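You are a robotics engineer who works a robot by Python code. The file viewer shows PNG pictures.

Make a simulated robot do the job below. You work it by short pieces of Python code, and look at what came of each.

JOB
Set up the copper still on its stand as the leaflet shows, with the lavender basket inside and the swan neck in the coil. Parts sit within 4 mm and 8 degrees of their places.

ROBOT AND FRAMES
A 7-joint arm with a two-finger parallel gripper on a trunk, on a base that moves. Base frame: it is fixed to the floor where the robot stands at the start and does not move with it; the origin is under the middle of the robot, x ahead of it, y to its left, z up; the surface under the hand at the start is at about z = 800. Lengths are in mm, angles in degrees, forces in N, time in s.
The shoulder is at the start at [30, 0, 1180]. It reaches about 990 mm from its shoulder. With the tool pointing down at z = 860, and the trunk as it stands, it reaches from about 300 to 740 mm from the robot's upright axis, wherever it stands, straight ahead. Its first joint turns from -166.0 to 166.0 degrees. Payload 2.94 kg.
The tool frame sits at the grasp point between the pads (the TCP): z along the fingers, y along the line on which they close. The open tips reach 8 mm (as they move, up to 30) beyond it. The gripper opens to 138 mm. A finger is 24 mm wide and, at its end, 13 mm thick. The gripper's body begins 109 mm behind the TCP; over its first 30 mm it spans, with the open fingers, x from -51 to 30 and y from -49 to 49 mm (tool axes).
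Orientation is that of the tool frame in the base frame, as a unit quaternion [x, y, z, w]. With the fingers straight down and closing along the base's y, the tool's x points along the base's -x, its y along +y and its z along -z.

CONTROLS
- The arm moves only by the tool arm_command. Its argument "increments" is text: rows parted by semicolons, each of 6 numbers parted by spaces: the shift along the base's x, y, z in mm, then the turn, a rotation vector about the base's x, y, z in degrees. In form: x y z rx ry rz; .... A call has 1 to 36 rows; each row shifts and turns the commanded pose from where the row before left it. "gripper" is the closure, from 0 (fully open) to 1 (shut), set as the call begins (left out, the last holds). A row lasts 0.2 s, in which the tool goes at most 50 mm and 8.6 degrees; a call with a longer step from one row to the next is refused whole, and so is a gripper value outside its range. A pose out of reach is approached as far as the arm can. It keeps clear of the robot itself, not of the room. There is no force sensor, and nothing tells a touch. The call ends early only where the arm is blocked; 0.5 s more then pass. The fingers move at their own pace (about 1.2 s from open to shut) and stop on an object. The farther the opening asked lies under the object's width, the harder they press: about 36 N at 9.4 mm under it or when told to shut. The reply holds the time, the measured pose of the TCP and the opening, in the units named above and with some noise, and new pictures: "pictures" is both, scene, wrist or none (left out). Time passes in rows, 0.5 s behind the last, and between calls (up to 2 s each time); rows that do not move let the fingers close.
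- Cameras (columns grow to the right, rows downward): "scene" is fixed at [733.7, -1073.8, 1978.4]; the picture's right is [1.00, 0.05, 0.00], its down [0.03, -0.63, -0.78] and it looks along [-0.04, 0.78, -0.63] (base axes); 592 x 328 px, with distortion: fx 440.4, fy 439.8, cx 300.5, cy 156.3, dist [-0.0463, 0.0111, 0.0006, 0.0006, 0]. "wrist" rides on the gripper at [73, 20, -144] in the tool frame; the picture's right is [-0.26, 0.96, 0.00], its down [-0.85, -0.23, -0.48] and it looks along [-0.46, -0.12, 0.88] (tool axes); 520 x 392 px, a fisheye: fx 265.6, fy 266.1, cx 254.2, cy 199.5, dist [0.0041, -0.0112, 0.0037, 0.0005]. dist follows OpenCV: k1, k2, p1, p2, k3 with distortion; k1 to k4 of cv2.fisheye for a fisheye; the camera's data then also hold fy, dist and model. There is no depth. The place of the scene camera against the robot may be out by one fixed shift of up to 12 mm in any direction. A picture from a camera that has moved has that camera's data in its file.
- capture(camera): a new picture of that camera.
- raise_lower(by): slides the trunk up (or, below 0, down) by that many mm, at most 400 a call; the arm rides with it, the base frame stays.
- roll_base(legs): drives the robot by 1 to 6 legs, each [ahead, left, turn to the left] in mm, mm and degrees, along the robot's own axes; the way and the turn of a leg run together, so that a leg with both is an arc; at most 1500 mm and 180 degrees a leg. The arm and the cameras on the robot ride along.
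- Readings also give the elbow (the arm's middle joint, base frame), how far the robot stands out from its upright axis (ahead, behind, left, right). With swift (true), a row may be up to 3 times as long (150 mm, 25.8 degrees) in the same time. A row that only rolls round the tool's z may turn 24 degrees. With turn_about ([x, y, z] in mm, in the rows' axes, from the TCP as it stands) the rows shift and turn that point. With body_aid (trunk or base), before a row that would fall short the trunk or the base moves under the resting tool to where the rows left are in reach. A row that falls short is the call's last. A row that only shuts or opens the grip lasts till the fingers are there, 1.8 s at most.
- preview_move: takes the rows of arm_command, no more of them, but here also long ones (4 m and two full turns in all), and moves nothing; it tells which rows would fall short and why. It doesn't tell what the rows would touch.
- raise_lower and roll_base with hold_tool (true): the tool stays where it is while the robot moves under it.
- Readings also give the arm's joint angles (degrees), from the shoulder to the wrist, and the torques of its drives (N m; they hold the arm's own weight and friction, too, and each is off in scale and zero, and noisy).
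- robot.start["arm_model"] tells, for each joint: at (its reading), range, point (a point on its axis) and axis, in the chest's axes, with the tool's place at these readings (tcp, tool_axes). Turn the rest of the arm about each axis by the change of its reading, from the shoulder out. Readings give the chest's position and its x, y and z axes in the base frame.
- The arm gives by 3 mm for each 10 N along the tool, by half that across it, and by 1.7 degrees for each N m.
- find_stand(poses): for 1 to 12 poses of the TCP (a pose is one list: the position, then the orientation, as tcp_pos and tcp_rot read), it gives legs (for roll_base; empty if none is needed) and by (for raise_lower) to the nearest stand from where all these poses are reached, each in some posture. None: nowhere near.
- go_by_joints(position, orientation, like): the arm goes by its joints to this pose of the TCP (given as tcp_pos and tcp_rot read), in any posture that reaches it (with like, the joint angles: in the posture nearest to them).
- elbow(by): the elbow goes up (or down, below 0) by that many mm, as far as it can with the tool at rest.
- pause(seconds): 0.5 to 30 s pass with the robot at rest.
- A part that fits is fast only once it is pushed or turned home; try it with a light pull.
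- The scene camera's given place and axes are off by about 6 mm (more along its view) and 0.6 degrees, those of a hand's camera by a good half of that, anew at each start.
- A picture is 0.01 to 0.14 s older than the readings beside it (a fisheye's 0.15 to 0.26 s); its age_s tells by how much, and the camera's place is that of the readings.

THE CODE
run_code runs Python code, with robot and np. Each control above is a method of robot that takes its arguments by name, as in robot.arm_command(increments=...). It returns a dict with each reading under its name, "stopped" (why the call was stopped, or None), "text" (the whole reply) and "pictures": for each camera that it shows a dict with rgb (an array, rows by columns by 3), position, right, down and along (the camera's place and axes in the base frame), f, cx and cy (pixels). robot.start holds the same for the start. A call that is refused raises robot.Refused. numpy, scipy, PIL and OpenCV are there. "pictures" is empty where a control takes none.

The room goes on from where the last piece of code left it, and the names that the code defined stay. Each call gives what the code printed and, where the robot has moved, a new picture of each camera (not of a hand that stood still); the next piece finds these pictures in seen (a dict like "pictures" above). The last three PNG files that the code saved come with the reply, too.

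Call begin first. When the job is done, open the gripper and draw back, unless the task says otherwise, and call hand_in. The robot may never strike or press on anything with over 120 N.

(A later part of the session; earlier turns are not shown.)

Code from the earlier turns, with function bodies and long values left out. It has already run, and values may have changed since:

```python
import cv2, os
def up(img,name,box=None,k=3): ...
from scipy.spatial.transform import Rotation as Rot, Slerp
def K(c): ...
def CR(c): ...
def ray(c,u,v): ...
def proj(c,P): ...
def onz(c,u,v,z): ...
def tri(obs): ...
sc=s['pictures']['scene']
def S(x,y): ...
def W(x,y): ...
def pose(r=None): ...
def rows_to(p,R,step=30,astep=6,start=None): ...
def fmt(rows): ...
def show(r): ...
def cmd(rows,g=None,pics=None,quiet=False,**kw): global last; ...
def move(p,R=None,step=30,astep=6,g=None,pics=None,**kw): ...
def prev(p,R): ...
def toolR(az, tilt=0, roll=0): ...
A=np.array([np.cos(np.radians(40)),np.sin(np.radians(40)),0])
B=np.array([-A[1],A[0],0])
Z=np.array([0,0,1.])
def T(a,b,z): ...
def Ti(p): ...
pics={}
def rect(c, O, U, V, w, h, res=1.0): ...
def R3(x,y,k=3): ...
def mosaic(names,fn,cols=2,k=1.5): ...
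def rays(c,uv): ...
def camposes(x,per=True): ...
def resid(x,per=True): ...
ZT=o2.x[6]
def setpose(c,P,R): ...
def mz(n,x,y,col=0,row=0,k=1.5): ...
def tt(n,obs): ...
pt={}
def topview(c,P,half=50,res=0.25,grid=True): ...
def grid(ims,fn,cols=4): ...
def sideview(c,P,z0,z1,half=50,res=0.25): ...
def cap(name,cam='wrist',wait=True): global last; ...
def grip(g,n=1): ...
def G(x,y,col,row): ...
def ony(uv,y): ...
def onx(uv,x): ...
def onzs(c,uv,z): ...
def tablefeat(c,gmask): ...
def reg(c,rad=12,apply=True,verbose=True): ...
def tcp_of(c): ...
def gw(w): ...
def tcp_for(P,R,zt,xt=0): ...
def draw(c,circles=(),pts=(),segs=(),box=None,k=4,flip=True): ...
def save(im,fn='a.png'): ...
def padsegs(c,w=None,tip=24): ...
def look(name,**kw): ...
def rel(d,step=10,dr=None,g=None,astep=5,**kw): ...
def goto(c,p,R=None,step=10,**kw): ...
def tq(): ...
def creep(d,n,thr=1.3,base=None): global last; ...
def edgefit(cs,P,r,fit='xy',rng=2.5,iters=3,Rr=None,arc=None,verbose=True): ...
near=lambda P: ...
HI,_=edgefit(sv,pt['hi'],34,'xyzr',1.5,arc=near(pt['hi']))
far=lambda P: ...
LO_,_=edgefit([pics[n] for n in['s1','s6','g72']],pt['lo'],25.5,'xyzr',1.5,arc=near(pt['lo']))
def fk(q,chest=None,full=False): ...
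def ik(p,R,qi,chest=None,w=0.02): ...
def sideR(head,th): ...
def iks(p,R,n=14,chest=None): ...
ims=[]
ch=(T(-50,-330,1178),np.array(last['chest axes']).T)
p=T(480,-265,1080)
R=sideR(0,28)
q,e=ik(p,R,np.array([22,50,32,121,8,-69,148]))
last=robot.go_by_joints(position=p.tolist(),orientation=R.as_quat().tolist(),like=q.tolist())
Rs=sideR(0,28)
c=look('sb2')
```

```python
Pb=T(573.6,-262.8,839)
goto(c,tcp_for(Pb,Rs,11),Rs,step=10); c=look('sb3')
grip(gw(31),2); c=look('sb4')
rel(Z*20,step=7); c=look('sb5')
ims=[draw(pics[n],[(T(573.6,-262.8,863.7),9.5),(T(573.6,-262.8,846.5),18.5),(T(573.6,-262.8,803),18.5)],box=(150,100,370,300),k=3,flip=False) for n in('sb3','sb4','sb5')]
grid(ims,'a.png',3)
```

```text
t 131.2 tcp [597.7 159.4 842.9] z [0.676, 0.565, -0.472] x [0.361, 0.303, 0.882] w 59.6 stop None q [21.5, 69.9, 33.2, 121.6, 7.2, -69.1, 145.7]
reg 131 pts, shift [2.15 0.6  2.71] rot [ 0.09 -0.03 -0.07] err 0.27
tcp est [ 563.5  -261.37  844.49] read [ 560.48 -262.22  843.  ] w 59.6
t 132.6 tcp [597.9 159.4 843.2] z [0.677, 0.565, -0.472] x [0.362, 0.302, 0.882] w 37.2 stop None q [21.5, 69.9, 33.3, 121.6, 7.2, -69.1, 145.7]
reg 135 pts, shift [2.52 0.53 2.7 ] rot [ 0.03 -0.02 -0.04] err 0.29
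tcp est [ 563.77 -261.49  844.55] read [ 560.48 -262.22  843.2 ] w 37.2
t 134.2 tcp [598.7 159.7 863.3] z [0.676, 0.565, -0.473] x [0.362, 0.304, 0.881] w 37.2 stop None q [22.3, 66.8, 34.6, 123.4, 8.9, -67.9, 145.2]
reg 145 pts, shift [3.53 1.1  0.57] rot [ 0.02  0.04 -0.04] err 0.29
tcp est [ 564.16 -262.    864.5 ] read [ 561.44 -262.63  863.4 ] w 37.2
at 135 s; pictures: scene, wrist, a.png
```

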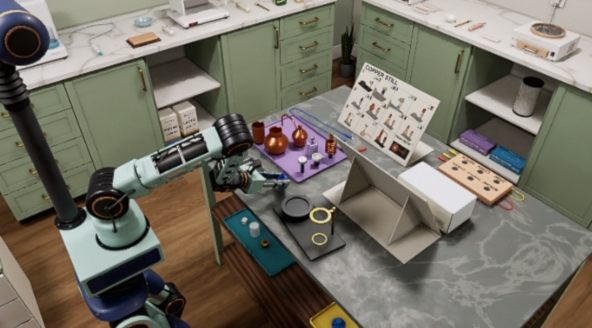

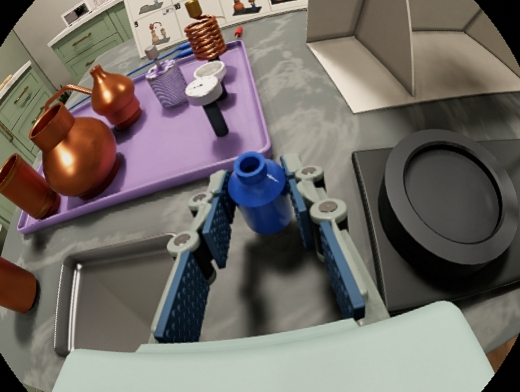

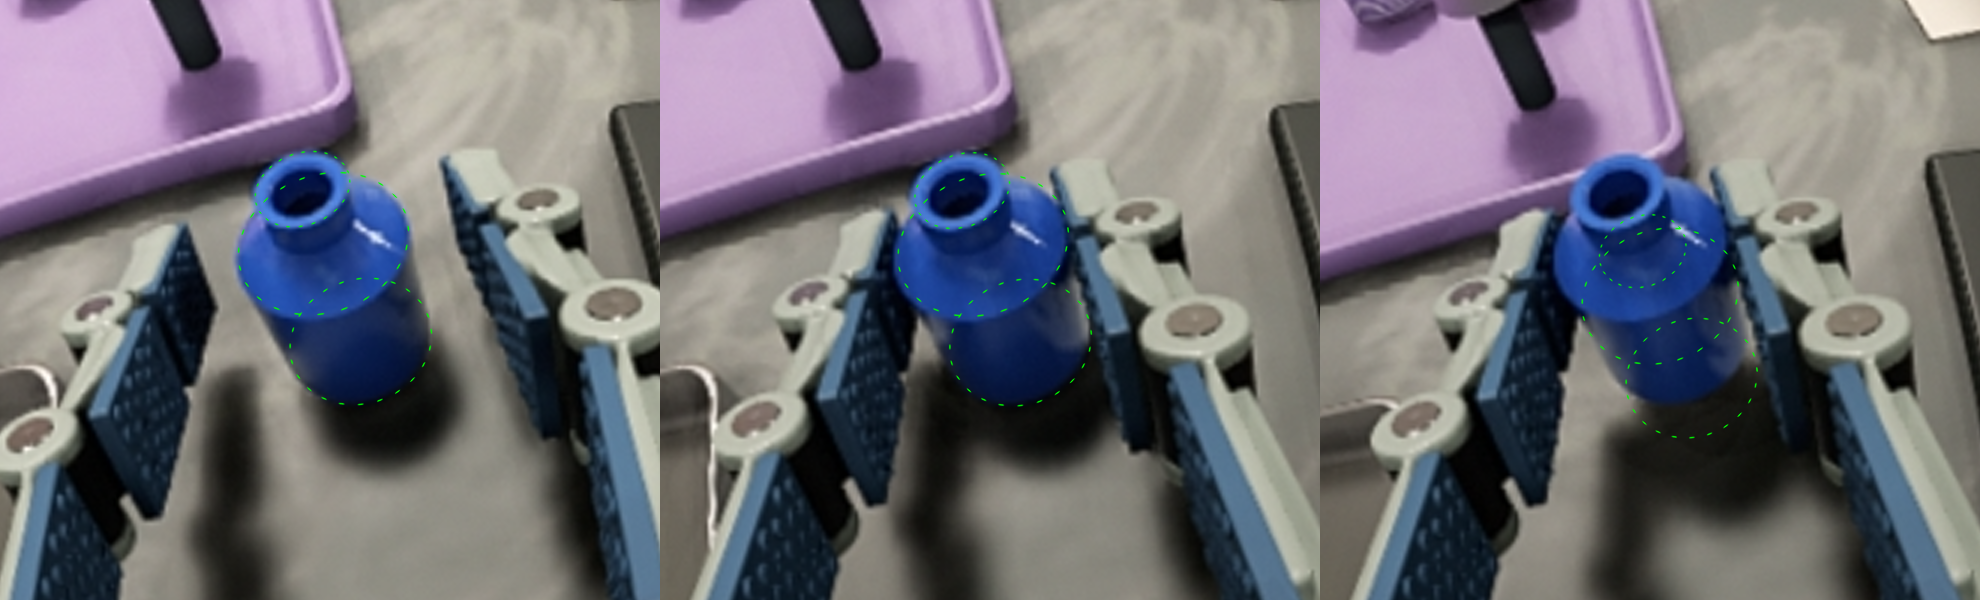

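```python
def inhand(c,P):
    p,R=tcp_of(c); return R.inv().apply(np.array(P)-p), R.inv().apply(Z)
def held(c,h):
    p,R=tcp_of(c); return p+R.apply(h[0]),R.apply(h[1])
def axR(u): return Rot.from_rotvec(np.cross(Z,u))
hb=inhand(pics['sb4'],T(573.4,-261.9,803)); print(hb)
Rs2=sideR(-32,28)
def tcp_h(P,R,h): return np.array(P)-R.apply(h[0])
rel(Z*60,step=20)
pre=T(521.4-65*.848,-552.9+65*.53,885)
prev(tcp_h(pre,Rs2,hb),Rs2)
move(tcp_h(pre,Rs2,hb),Rs2,step=25,astep=4)
move(tcp_h(pre-Z*45,Rs2,hb),Rs2,step=15)
c=look('sb6'); P,u=held(c,hb); print(Ti(P),Ti(u))
save(draw(c,[(P,18.5),(P+u*60.7,9.5),(LO_,25),(LO_,21),(LO_-Z*10,21,(255,0,0)),(HI,34),(HI-Z*6,34,(255,0,0))],flip=False,box=(100,0,400,300)))
```

```text
(array([-32.09,   0.45,  28.1 ]), array([ 0.88, -0.  , -0.47]))
t 135.7 tcp [600.3 157.7 923.9] z [0.676, 0.565, -0.473] x [0.362, 0.304, 0.881] w 37.2 stop None q [24.4, 56.7, 38.3, 128.3, 14.3, -63.6, 144.8]
every row is in reach
t 138.4 tcp [678.4 -98.  926.2] z [0.874, 0.124, -0.469] x [0.464, 0.067, 0.883] w 37.2 stop None q [42.8, 52.4, 31.6, 140.0, 19.2, -75.6, 156.4]
t 139.3 tcp [680.2 -96.2 879.8] z [0.875, 0.127, -0.467] x [0.462, 0.068, 0.884] w 37.2 stop None q [43.4, 62.0, 30.5, 135.9, 14.6, -80.2, 154.6]
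reg 228 pts, shift [ 3.33 -1.23  0.62] rot [ 0.07 -0.04 -0.03] err 0.28
tcp est [ 461.65 -513.46  881.8 ] read [ 459.02 -511.01  880.1 ] w 37.2
[ 469.76 -518.95  840.29] [-0.  0.  1.]
at 140 s; pictures: scene, wrist, a.png
```

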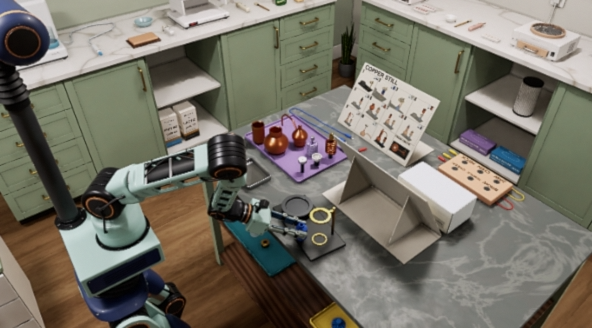

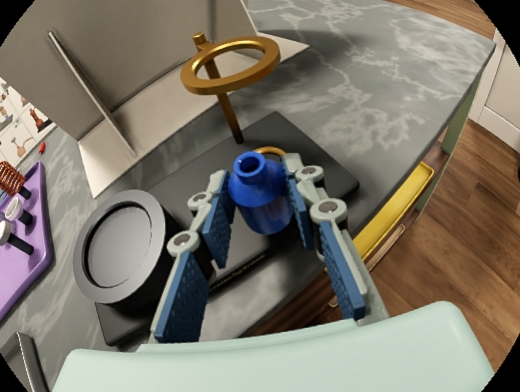

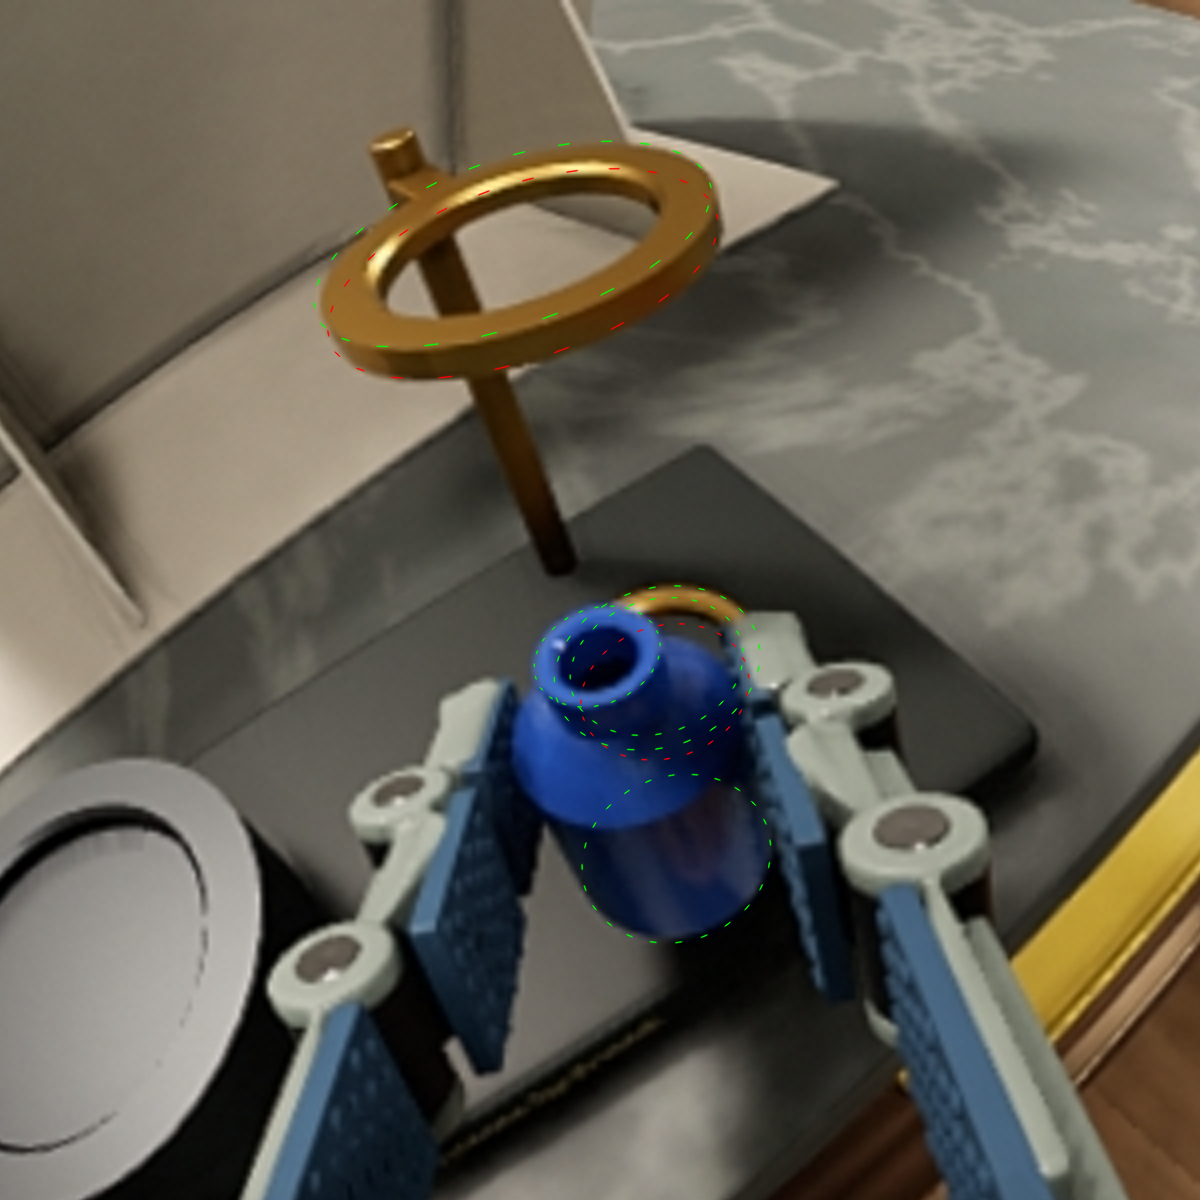

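```python
AXC=T(521.4,-552.9,0)
def align(name,h,target,R=None,step=8,tol=0.6,n=3,c=None):
    for i in range(n):
        if c is None: c=look(name)
        P,u=held(c,h); d=np.array(target)-P
        dr=np.degrees(np.cross(u,Z))
        print('  part at',Ti(P),'err',Ti(d),'tilt',np.round(Ti(dr),2))
        if np.linalg.norm(d[:2])<tol and abs(d[2])<1.5 and np.linalg.norm(dr)<0.8: return c
        p,Rt=tcp_of(c)
        if np.linalg.norm(dr)<0.8: dr=dr*0
        Rn=Rot.from_rotvec(dr,degrees=True)*Rt
        rel(tcp_h(target,Rn,h)-p,step,dr,quiet=True); c=None
    c=look(name); P,u=held(c,h); print('  part at',Ti(P),'err',Ti(np.array(target)-P)); return c
c=align('sb7',hb,AXC+Z*831,c=c,step=10)
P,u=held(c,hb)
save(draw(c,[(P,18.5),(P+u*60.7,9.5),(LO_,25),(LO_,21),(HI,34)],flip=False,box=(100,0,400,300)))
```

```text
part at [ 469.76 -518.95  840.29] err [ 51.64 -33.95  -9.29] tilt [0.11 0.17 0.  ]
reg 188 pts, shift [ 4.04 -1.25  0.9 ] rot [ 0.1  -0.06 -0.  ] err 0.28
tcp est [ 513.43 -547.95  872.47] read [ 510.14 -544.37  870.5 ] w 37.2
  part at [ 521.53 -553.43  830.96] err [-0.13  0.53  0.04] tilt [0.11 0.17 0.  ]
at 142 s; pictures: scene, wrist, a.png
```

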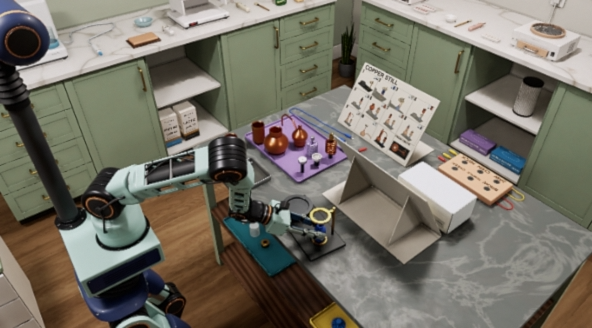

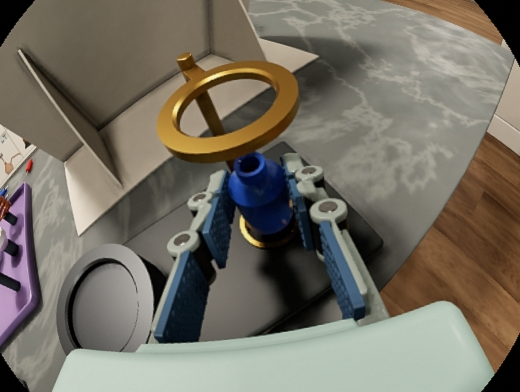

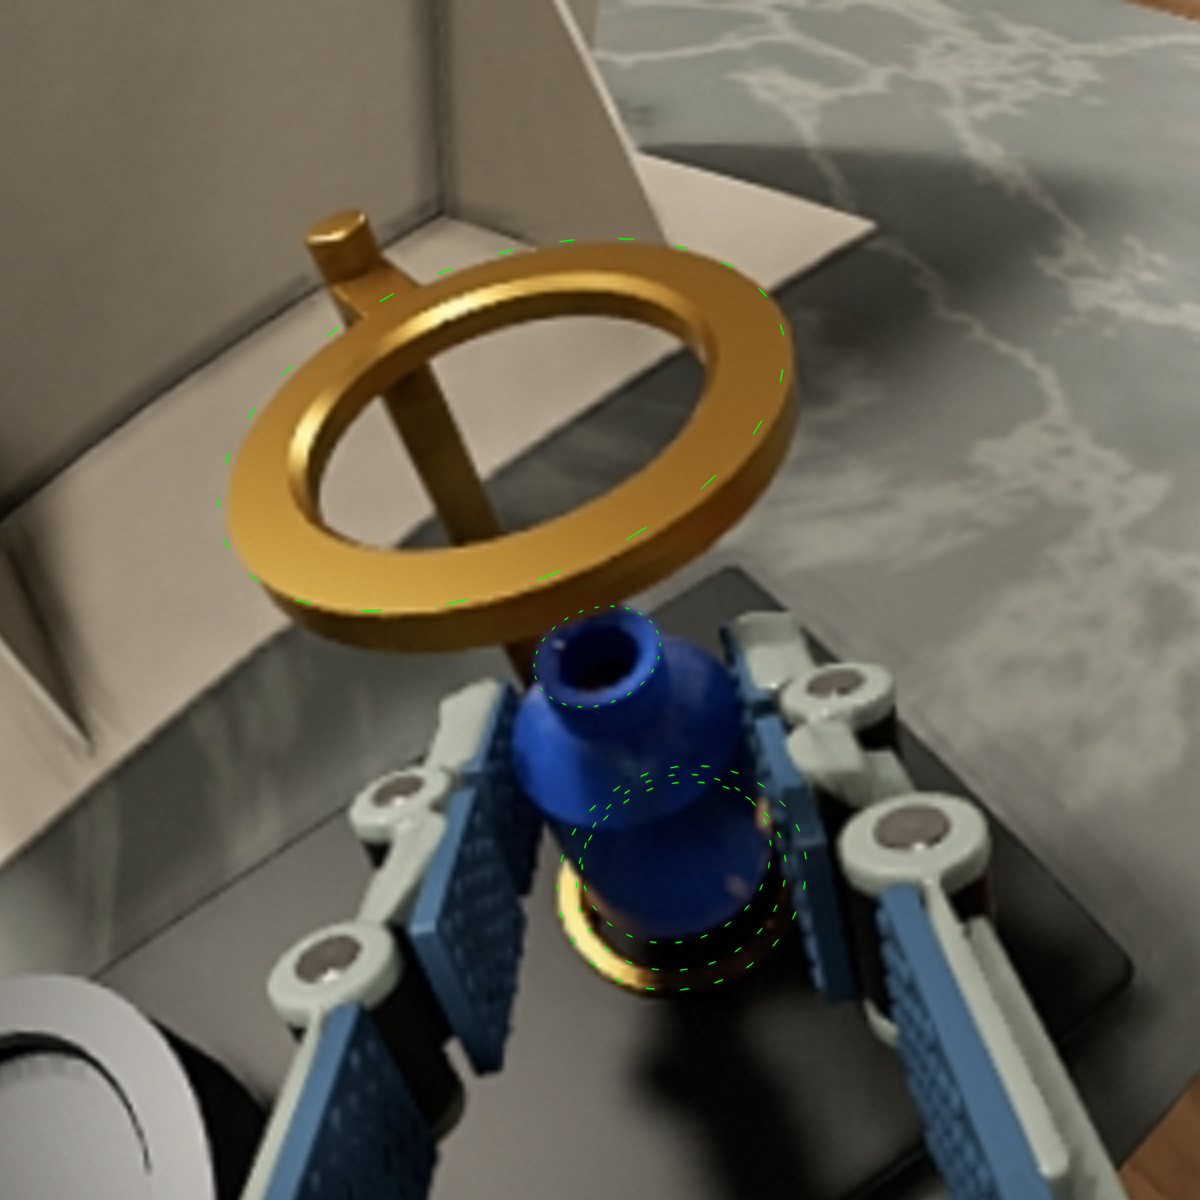

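```python
def force(dt):
    p,R,P,Ax=fk(last['joint angles'],full=True)
    J=np.cross(Ax,(p-P)/1000.); w=np.array([.7,.6,.9,1,2,2,2.])
    return -np.linalg.lstsq(J*w[:,None],dt*w,rcond=None)[0]
def creep(d,n,thr=4.0,base=None):
    b=base; d=np.array(d,float); u=d/np.linalg.norm(d)
    for i in range(n):
        cmd([np.r_[d,0,0,0.]],quiet=True); t=tq()
        if b is None: b=t
        F=force(t-b); print(i,Ti(last['tcp_pos']),'F',np.round(Ti(F),1),last['width'])
        if last['stopped'] or -F@u>thr: print('touch'); break
    return b
b=creep(-Z*2,11)
c=look('sb8'); P,u=held(c,hb); print(Ti(P))
save(draw(c,[(P,18.5),(P+u*60.7,9.5),(LO_,25),(LO_,21),(HI,34)],flip=False,box=(100,0,400,300)))
```

```text
0 [ 511.19 -545.91  869.8 ] F [0. 0. 0.] 37.2
1 [ 510.63 -545.96  866.9 ] F [ 0.3 -0.4 -0.5] 37.2
2 [ 511.04 -547.34  865.5 ] F [ 0.7 -0.2 -0.5] 37.2
3 [ 510.63 -546.74  863.1 ] F [ 0.7 -0.3 -0.6] 37.2
4 [ 511.05 -546.7   860.2 ] F [-0.1  0.  -0.4] 37.2
5 [ 510.45 -545.55  859.2 ] F [ 0.8 -0.8 -0.8] 37.2
6 [ 510.45 -545.55  859.1 ] F [-0.3 -0.2  3.7] 37.2
7 [ 510.44 -545.41  859.1 ] F [-1.2 -1.1  7.3] 37.2
touch
reg 203 pts, shift [ 3.56 -1.31  1.26] rot [ 0.11 -0.01 -0.02] err 0.26
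tcp est [ 513.1  -547.86  860.5 ] read [ 510.5  -545.33  859.  ] w 37.2
[ 521.36 -553.48  819.03]
at 147 s; pictures: scene, wrist, a.png
```

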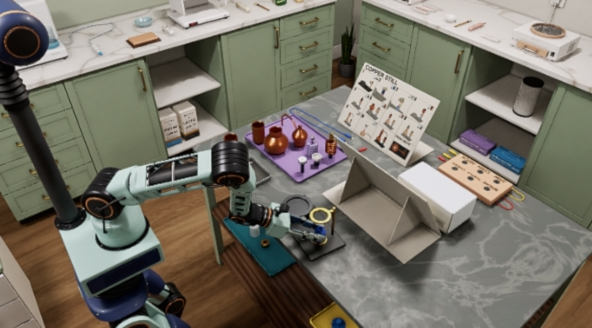

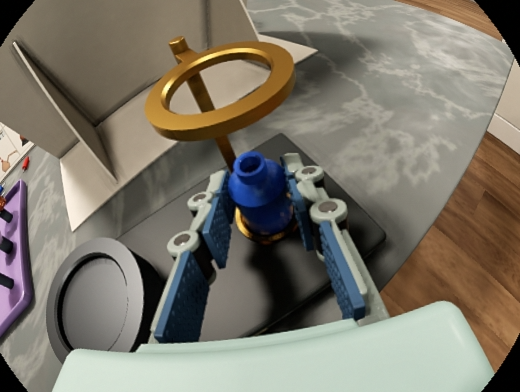

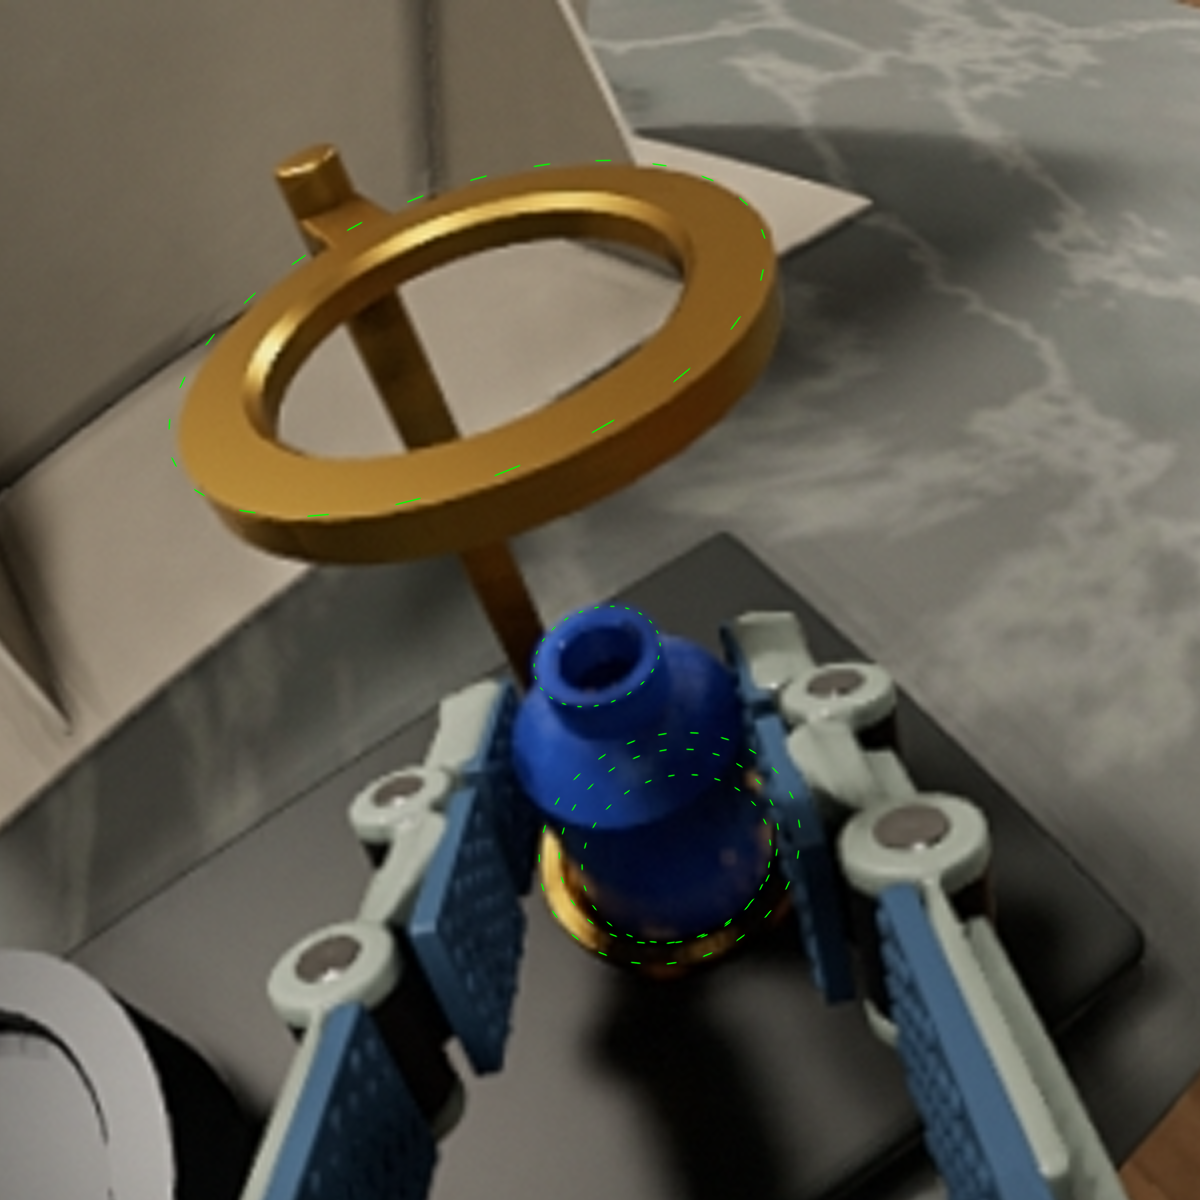

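```python
rel(Z*3); grip(gw(58),2); c=look('sb9')
hd=T(.848,-.53,0)
rel(-hd*60,step=12); c=look('sb10')
rel(-hd*10+Z*60,step=15); c=look('sb11')
for n in ['sb9','sb10','sb11']:
    edgefit(pics[n],AXC+Z*879.7,9.5,'xyr',2)
BM,_=edgefit([pics[n] for n in ['sb9','sb10','sb11']],AXC+Z*879.7,9.5,'xyzr',1.5)
ims=[draw(pics[n],[(BM,9.5),(BM,6),(LO_,25)],box=(150,80,370,280),k=3,flip=False) for n in('sb9','sb10','sb11')]
grid(ims,'a.png',3)
```

```text
t 147.0 tcp [741.8 -89.7 859.1] z [0.875, 0.123, -0.468] x [0.463, 0.065, 0.884] w 37.2 stop None q [43.9, 64.8, 29.3, 124.5, 13.0, -71.4, 152.4]
t 148.0 tcp [742.4 -90.8 857.7] z [0.875, 0.123, -0.468] x [0.463, 0.065, 0.884] w 58.6 stop None q [43.9, 65.0, 29.2, 124.5, 12.9, -71.5, 152.4]
reg 201 pts, shift [ 3.5  -0.73  1.09] rot [ 0.11  0.07 -0.01] err 0.26
tcp est [ 513.14 -547.94  859.52] read [ 510.35 -546.76  857.7 ] w 58.6
t 150.1 tcp [683.8 -99.5 858. ] z [0.875, 0.126, -0.467] x [0.462, 0.066, 0.884] w 58.6 stop None q [43.6, 66.1, 29.3, 133.4, 12.2, -81.4, 154.3]
reg 202 pts, shift [ 4.76 -0.73  0.89] rot [ 0.09 -0.08  0.01] err 0.29
tcp est [ 463.11 -517.02  859.45] read [ 460.16 -515.88  858.  ] w 58.6
t 152.0 tcp [ 673.6 -100.9  918.2] z [0.874, 0.126, -0.469] x [0.464, 0.066, 0.883] w 58.6 stop None q [46.4, 55.6, 34.4, 140.4, 17.6, -78.2, 153.4]
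reg 246 pts, shift [ 3.38 -1.32  0.34] rot [ 0.13  0.01 -0.15] err 0.28
tcp est [ 453.45 -511.88  919.45] read [ 451.29 -510.26  918.  ] w 58.6
fit [ 521.16 -553.27  879.7 ] r 9.61 n 86 med 0.20
fit [ 521.06 -553.05  879.7 ] r 9.65 n 85 med 0.10
fit [ 521.21 -552.83  879.7 ] r 9.67 n 84 med 0.10
fit [ 521.56 -553.31  879.28] r 9.66 n 251 med 0.19
at 153 s; pictures: scene, wrist, a.png
```

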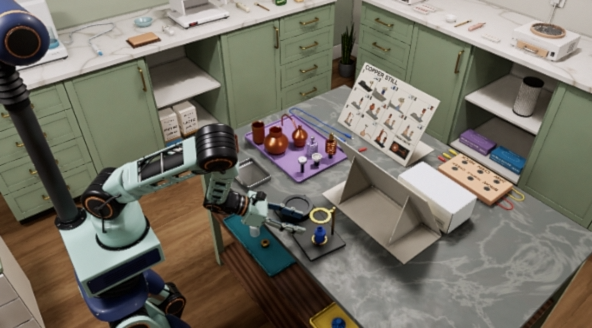

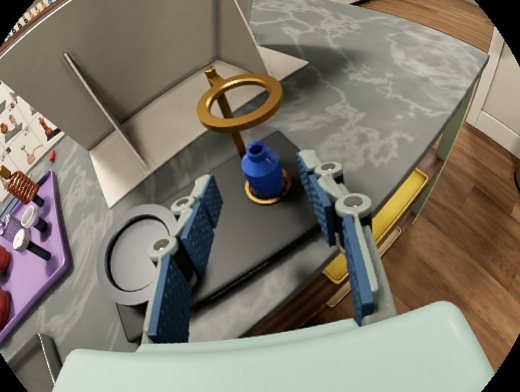

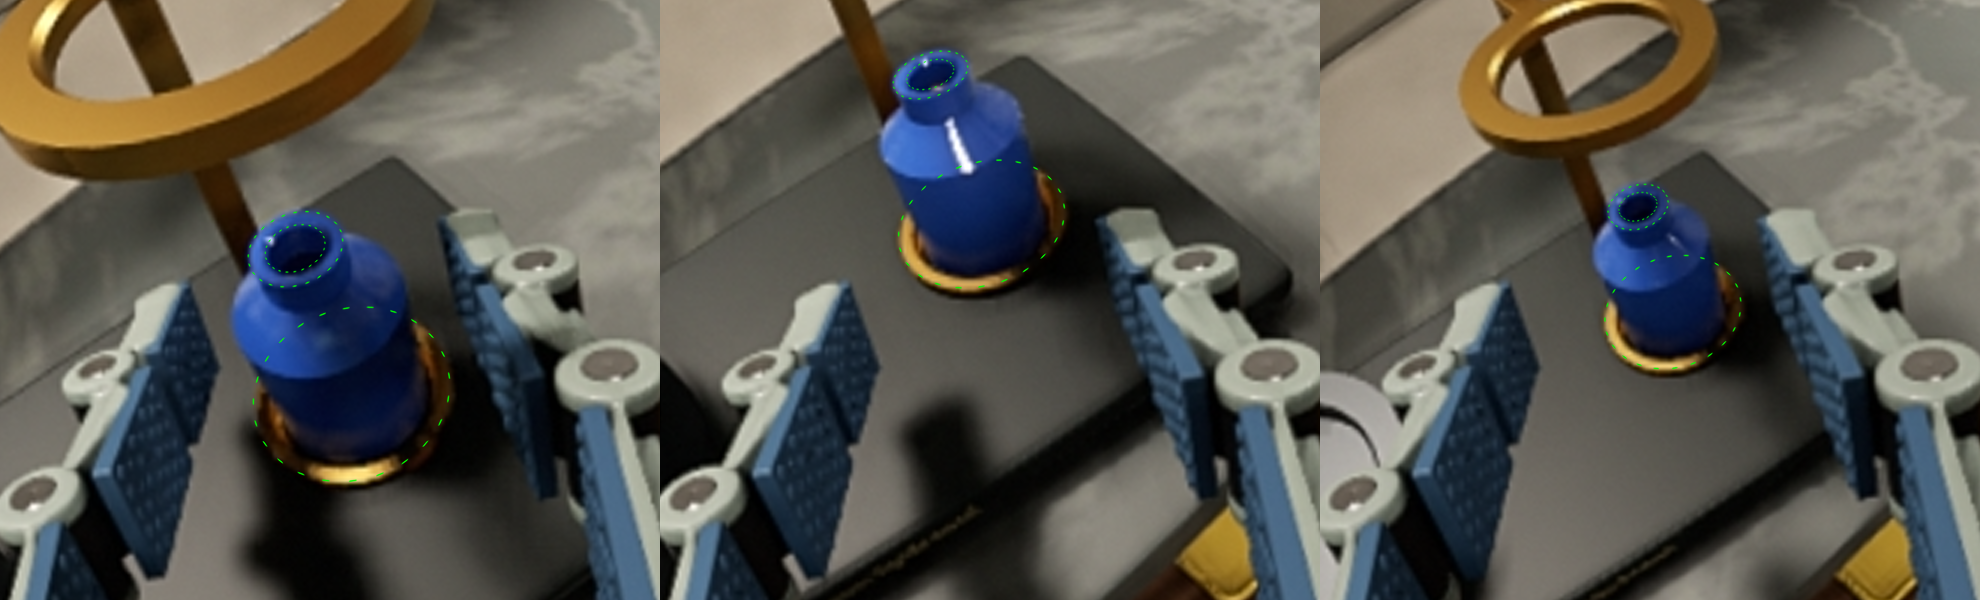

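```python
move(T(480,-440,960),sideR(-20,25),step=25)
move(T(620,-290,930),sideR(0,17),step=25,astep=4)
move(T(660,-285,880),sideR(5,17),step=20)
c=look('f1'); cap('f1s',cam='scene',wait=False)
move(T(730,-290,875),sideR(10,17),step=15)
c=look('f2')
grid([sideview(pics[v],pt[n],795,885,40,0.15) for n,v in [('funnel','f1'),('funnel','f2'),('thermo','f1')]],'a.png',3)
up(seen['scene']['rgb'],'b.png',(160,120,340,240),7)
up(pics['f1s']['rgb'],'c.png',(160,120,340,240),7)
```

```text
t 153.8 tcp [649.6 -27.2 959.6] z [0.85, 0.309, -0.427] x [0.402, 0.142, 0.904] w 58.6 stop None q [43.6, 50.6, 38.7, 142.9, 14.5, -75.4, 150.8]
t 156.2 tcp [660.8 176.2 930.9] z [0.734, 0.614, -0.291] x [0.22, 0.19, 0.957] w 58.6 stop None q [27.5, 65.2, 37.2, 119.0, 0.6, -69.0, 144.8]
t 157.4 tcp [689.  204.8 879.9] z [0.68, 0.674, -0.289] x [0.203, 0.206, 0.957] w 58.6 stop None q [26.1, 73.2, 33.6, 106.9, -9.1, -61.7, 147.1]
reg 60 pts, shift [4.31 1.95 1.93] rot [0.2  0.04 0.01] err 0.35
tcp est [ 663.88 -285.62  882.43] read [ 659.25 -286.22  880.1 ] w 58.6
t 159.3 tcp [746.9 245.6 876.1] z [0.614, 0.732, -0.295] x [0.189, 0.226, 0.956] w 58.6 stop None q [26.6, 76.9, 35.0, 91.4, -17.5, -46.1, 150.6]
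reg 46 pts, shift [3.69 2.5  1.49] rot [ 0.1  -0.06  0.02] err 0.33
tcp est [ 733.96 -290.65  876.41] read [ 729.94 -291.75  876.1 ] w 58.6
at 160 s; pictures: scene, wrist, a.png, b.png, c.png
```

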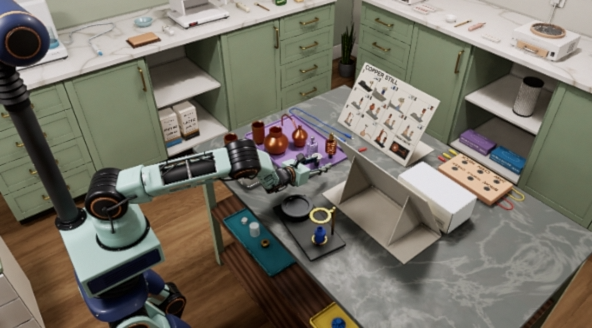

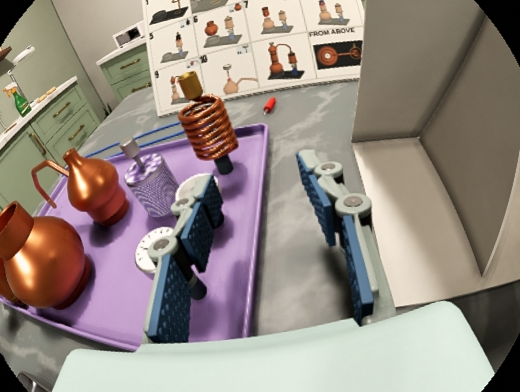

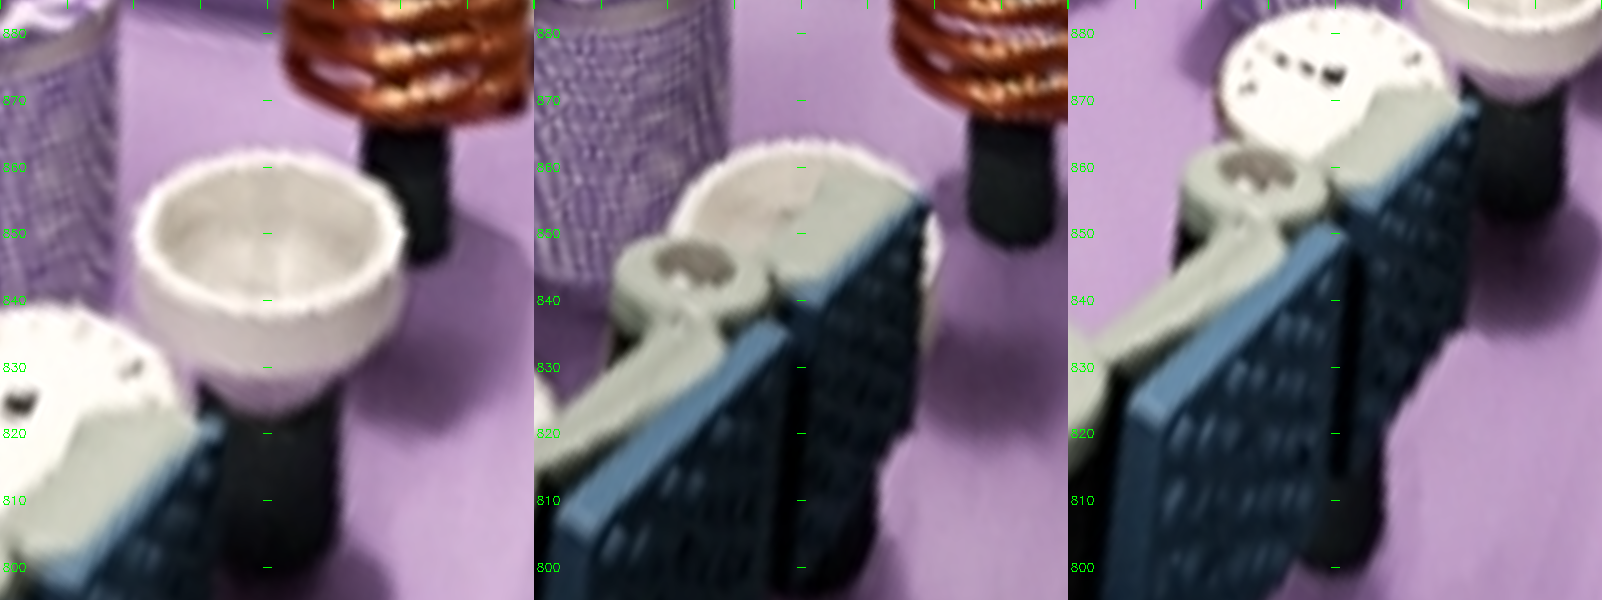

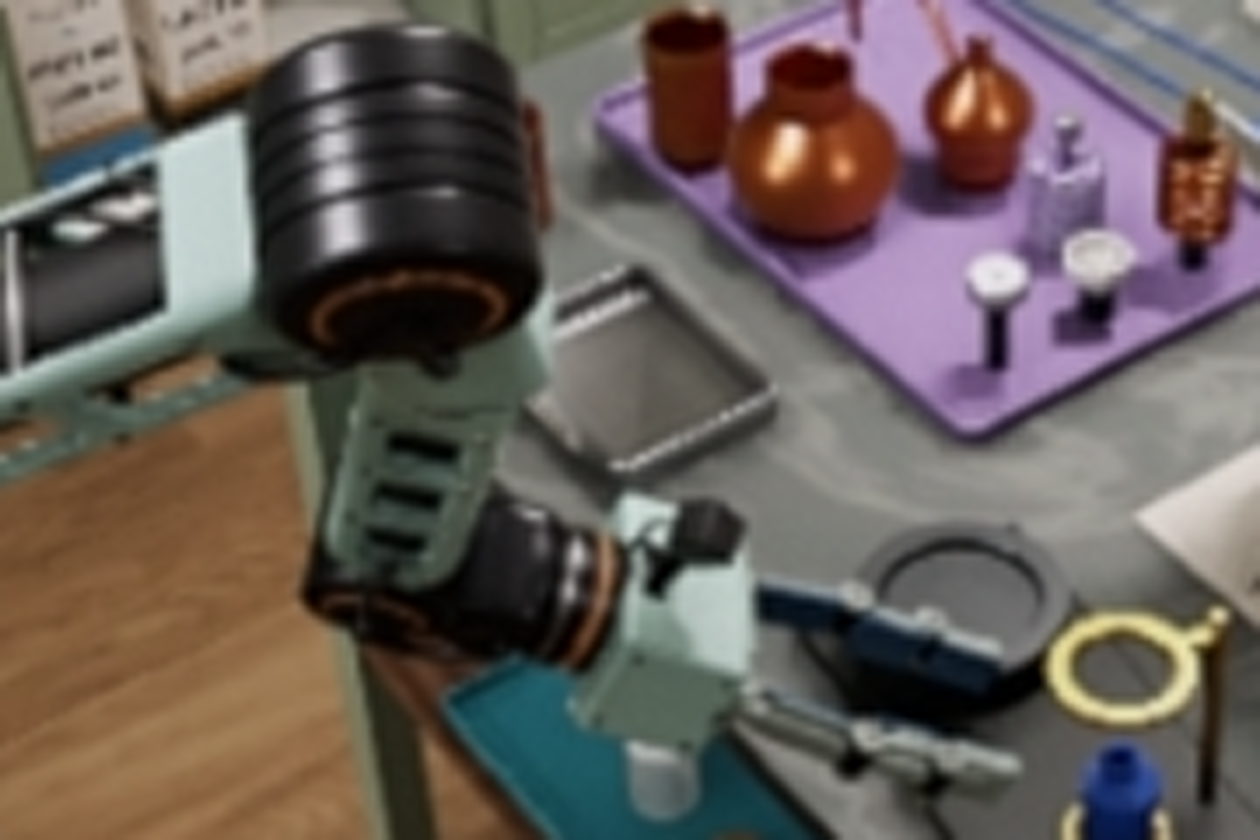

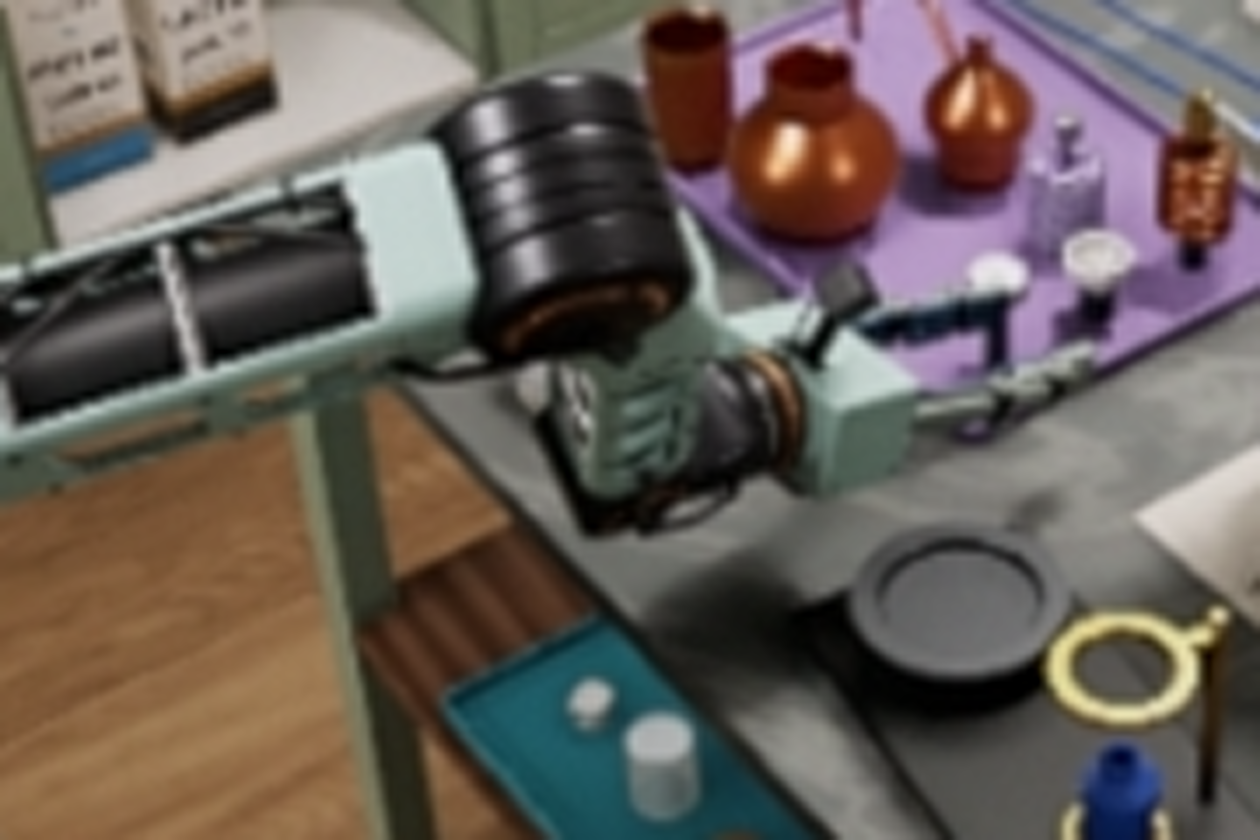

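```python
rel(Z*40+T(-40,-8,0),step=15)
c=pics['sb2']
def C4(x,y,x0,y0,k=4): return (x0+(x+.5)/k-.5,y0+(y+.5)/k-.5)
Pbot=onz(c,*C4(262,526,130,20),ZT); print(Ti(Pbot))
d=ray(c,*C4(248,482,130,20)); t=((Pbot-c['position'])@A)/(d@A); print(Ti(c['position']+t*d))
im=rect(c,T(Pbot@A,-140,840),-B,-Z,160,45,0.15)
save(im,'b.png')
F0,r=edgefit([pics[n] for n in ['f1','tray2','t7','t8','t9','b7','c2']],pt['funnel'],20.5,'xyzr',1.5,arc=far(pt['funnel']))
TH0,r=edgefit([pics[n] for n in ['tray2','t7','t8','t9','t4','t5','c5']],pt['thermo'],17.5,'xyzr',1.5,arc=far(pt['thermo']))
move(T(640,-225,925),sideR(1,17),step=15)
c=look('f3')
save(draw(c,[(F0,20.3),(TH0,17.5)],segs=padsegs(c),flip=False,box=(130,0,400,300)))
```

```text
t 161.0 tcp [721.3 215.4 915.5] z [0.614, 0.732, -0.295] x [0.189, 0.226, 0.956] w 58.6 stop None q [30.9, 69.5, 36.3, 103.6, -15.6, -49.7, 149.1]
[ 640.47 -192.14  802.91]
[ 640.47 -195.16  819.75]
fit [ 775.31 -224.44  850.75] r 20.50 n 296 med 0.19
fit [ 700.   -225.27  872.51] r 16.83 n 333 med 0.20
t 162.8 tcp [635.2 239.9 925.6] z [0.721, 0.628, -0.291] x [0.223, 0.188, 0.957] w 58.6 stop None q [20.5, 69.0, 39.9, 112.9, 5.8, -69.4, 141.3]
reg 74 pts, shift [2.77 1.79 1.08] rot [0.03 0.03 0.01] err 0.26
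tcp est [ 642.93 -223.95  926.34] read [ 640.94 -224.51  925.7 ] w 58.6
at 163 s; pictures: scene, wrist, b.png, a.png
```

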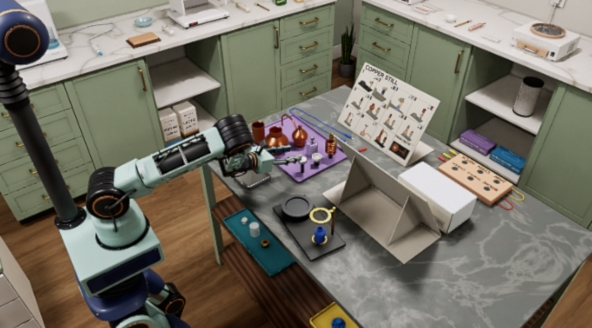

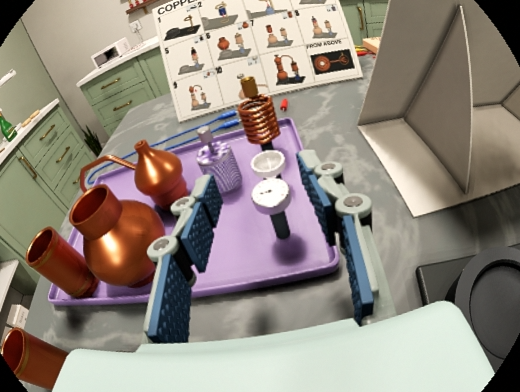

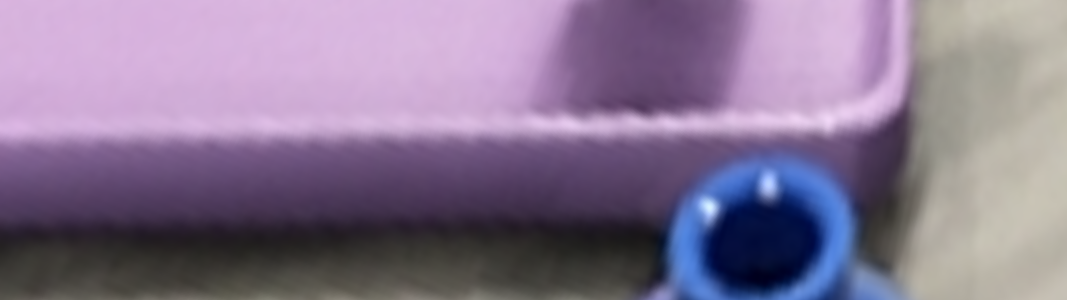

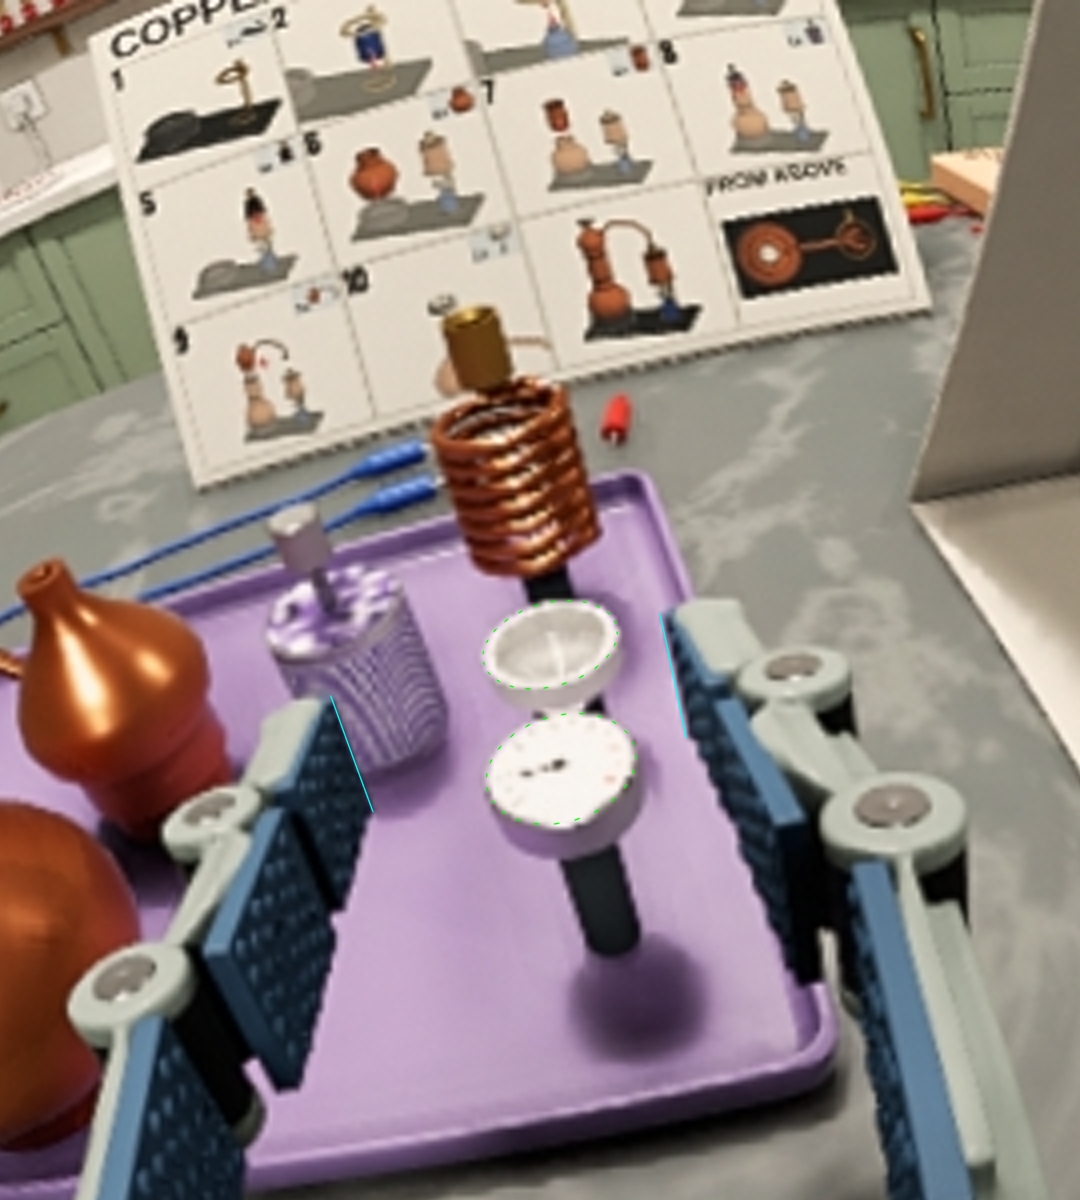

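```python
Rf=sideR(0.6,16)
pf=tcp_for(np.r_[F0[:2],841.5],Rf,14); print(Ti(pf))
goto(c,pf+Z*65,Rf,step=20,g=gw(53)); c=look('f4')
goto(c,pf+Z*35,Rf,step=10); c=look('f5')
ims=[draw(pics[n],[(F0,20.3),(TH0,17)],segs=padsegs(pics[n]),box=(140,110,390,350),k=3,flip=False) for n in('f4','f5')]
grid(ims,'a.png',2)
```

```text
[ 761.85 -224.58  845.36]
t 165.0 tcp [724.9 314.7 909.8] z [0.733, 0.622, -0.277] x [0.207, 0.185, 0.961] w 53.1 stop None q [14.7, 76.5, 38.3, 86.4, 6.7, -53.5, 138.5]
reg 112 pts, shift [4.79 1.89 0.89] rot [ 0.08 -0.1   0.04] err 0.40
tcp est [ 762.26 -224.93  910.67] read [ 757.46 -225.04  910.  ] w 53.1
t 166.7 tcp [725.2 314.1 878.5] z [0.731, 0.624, -0.275] x [0.213, 0.174, 0.961] w 53.1 stop None q [14.3, 80.7, 37.9, 83.5, 3.7, -54.0, 140.1]
reg 115 pts, shift [4.34 1.93 1.37] rot [ 0.08 -0.01  0.06] err 0.37
tcp est [ 761.58 -224.67  879.8 ] read [ 757.25 -225.91  878.4 ] w 53.1
at 167 s; pictures: scene, wrist, a.png
```

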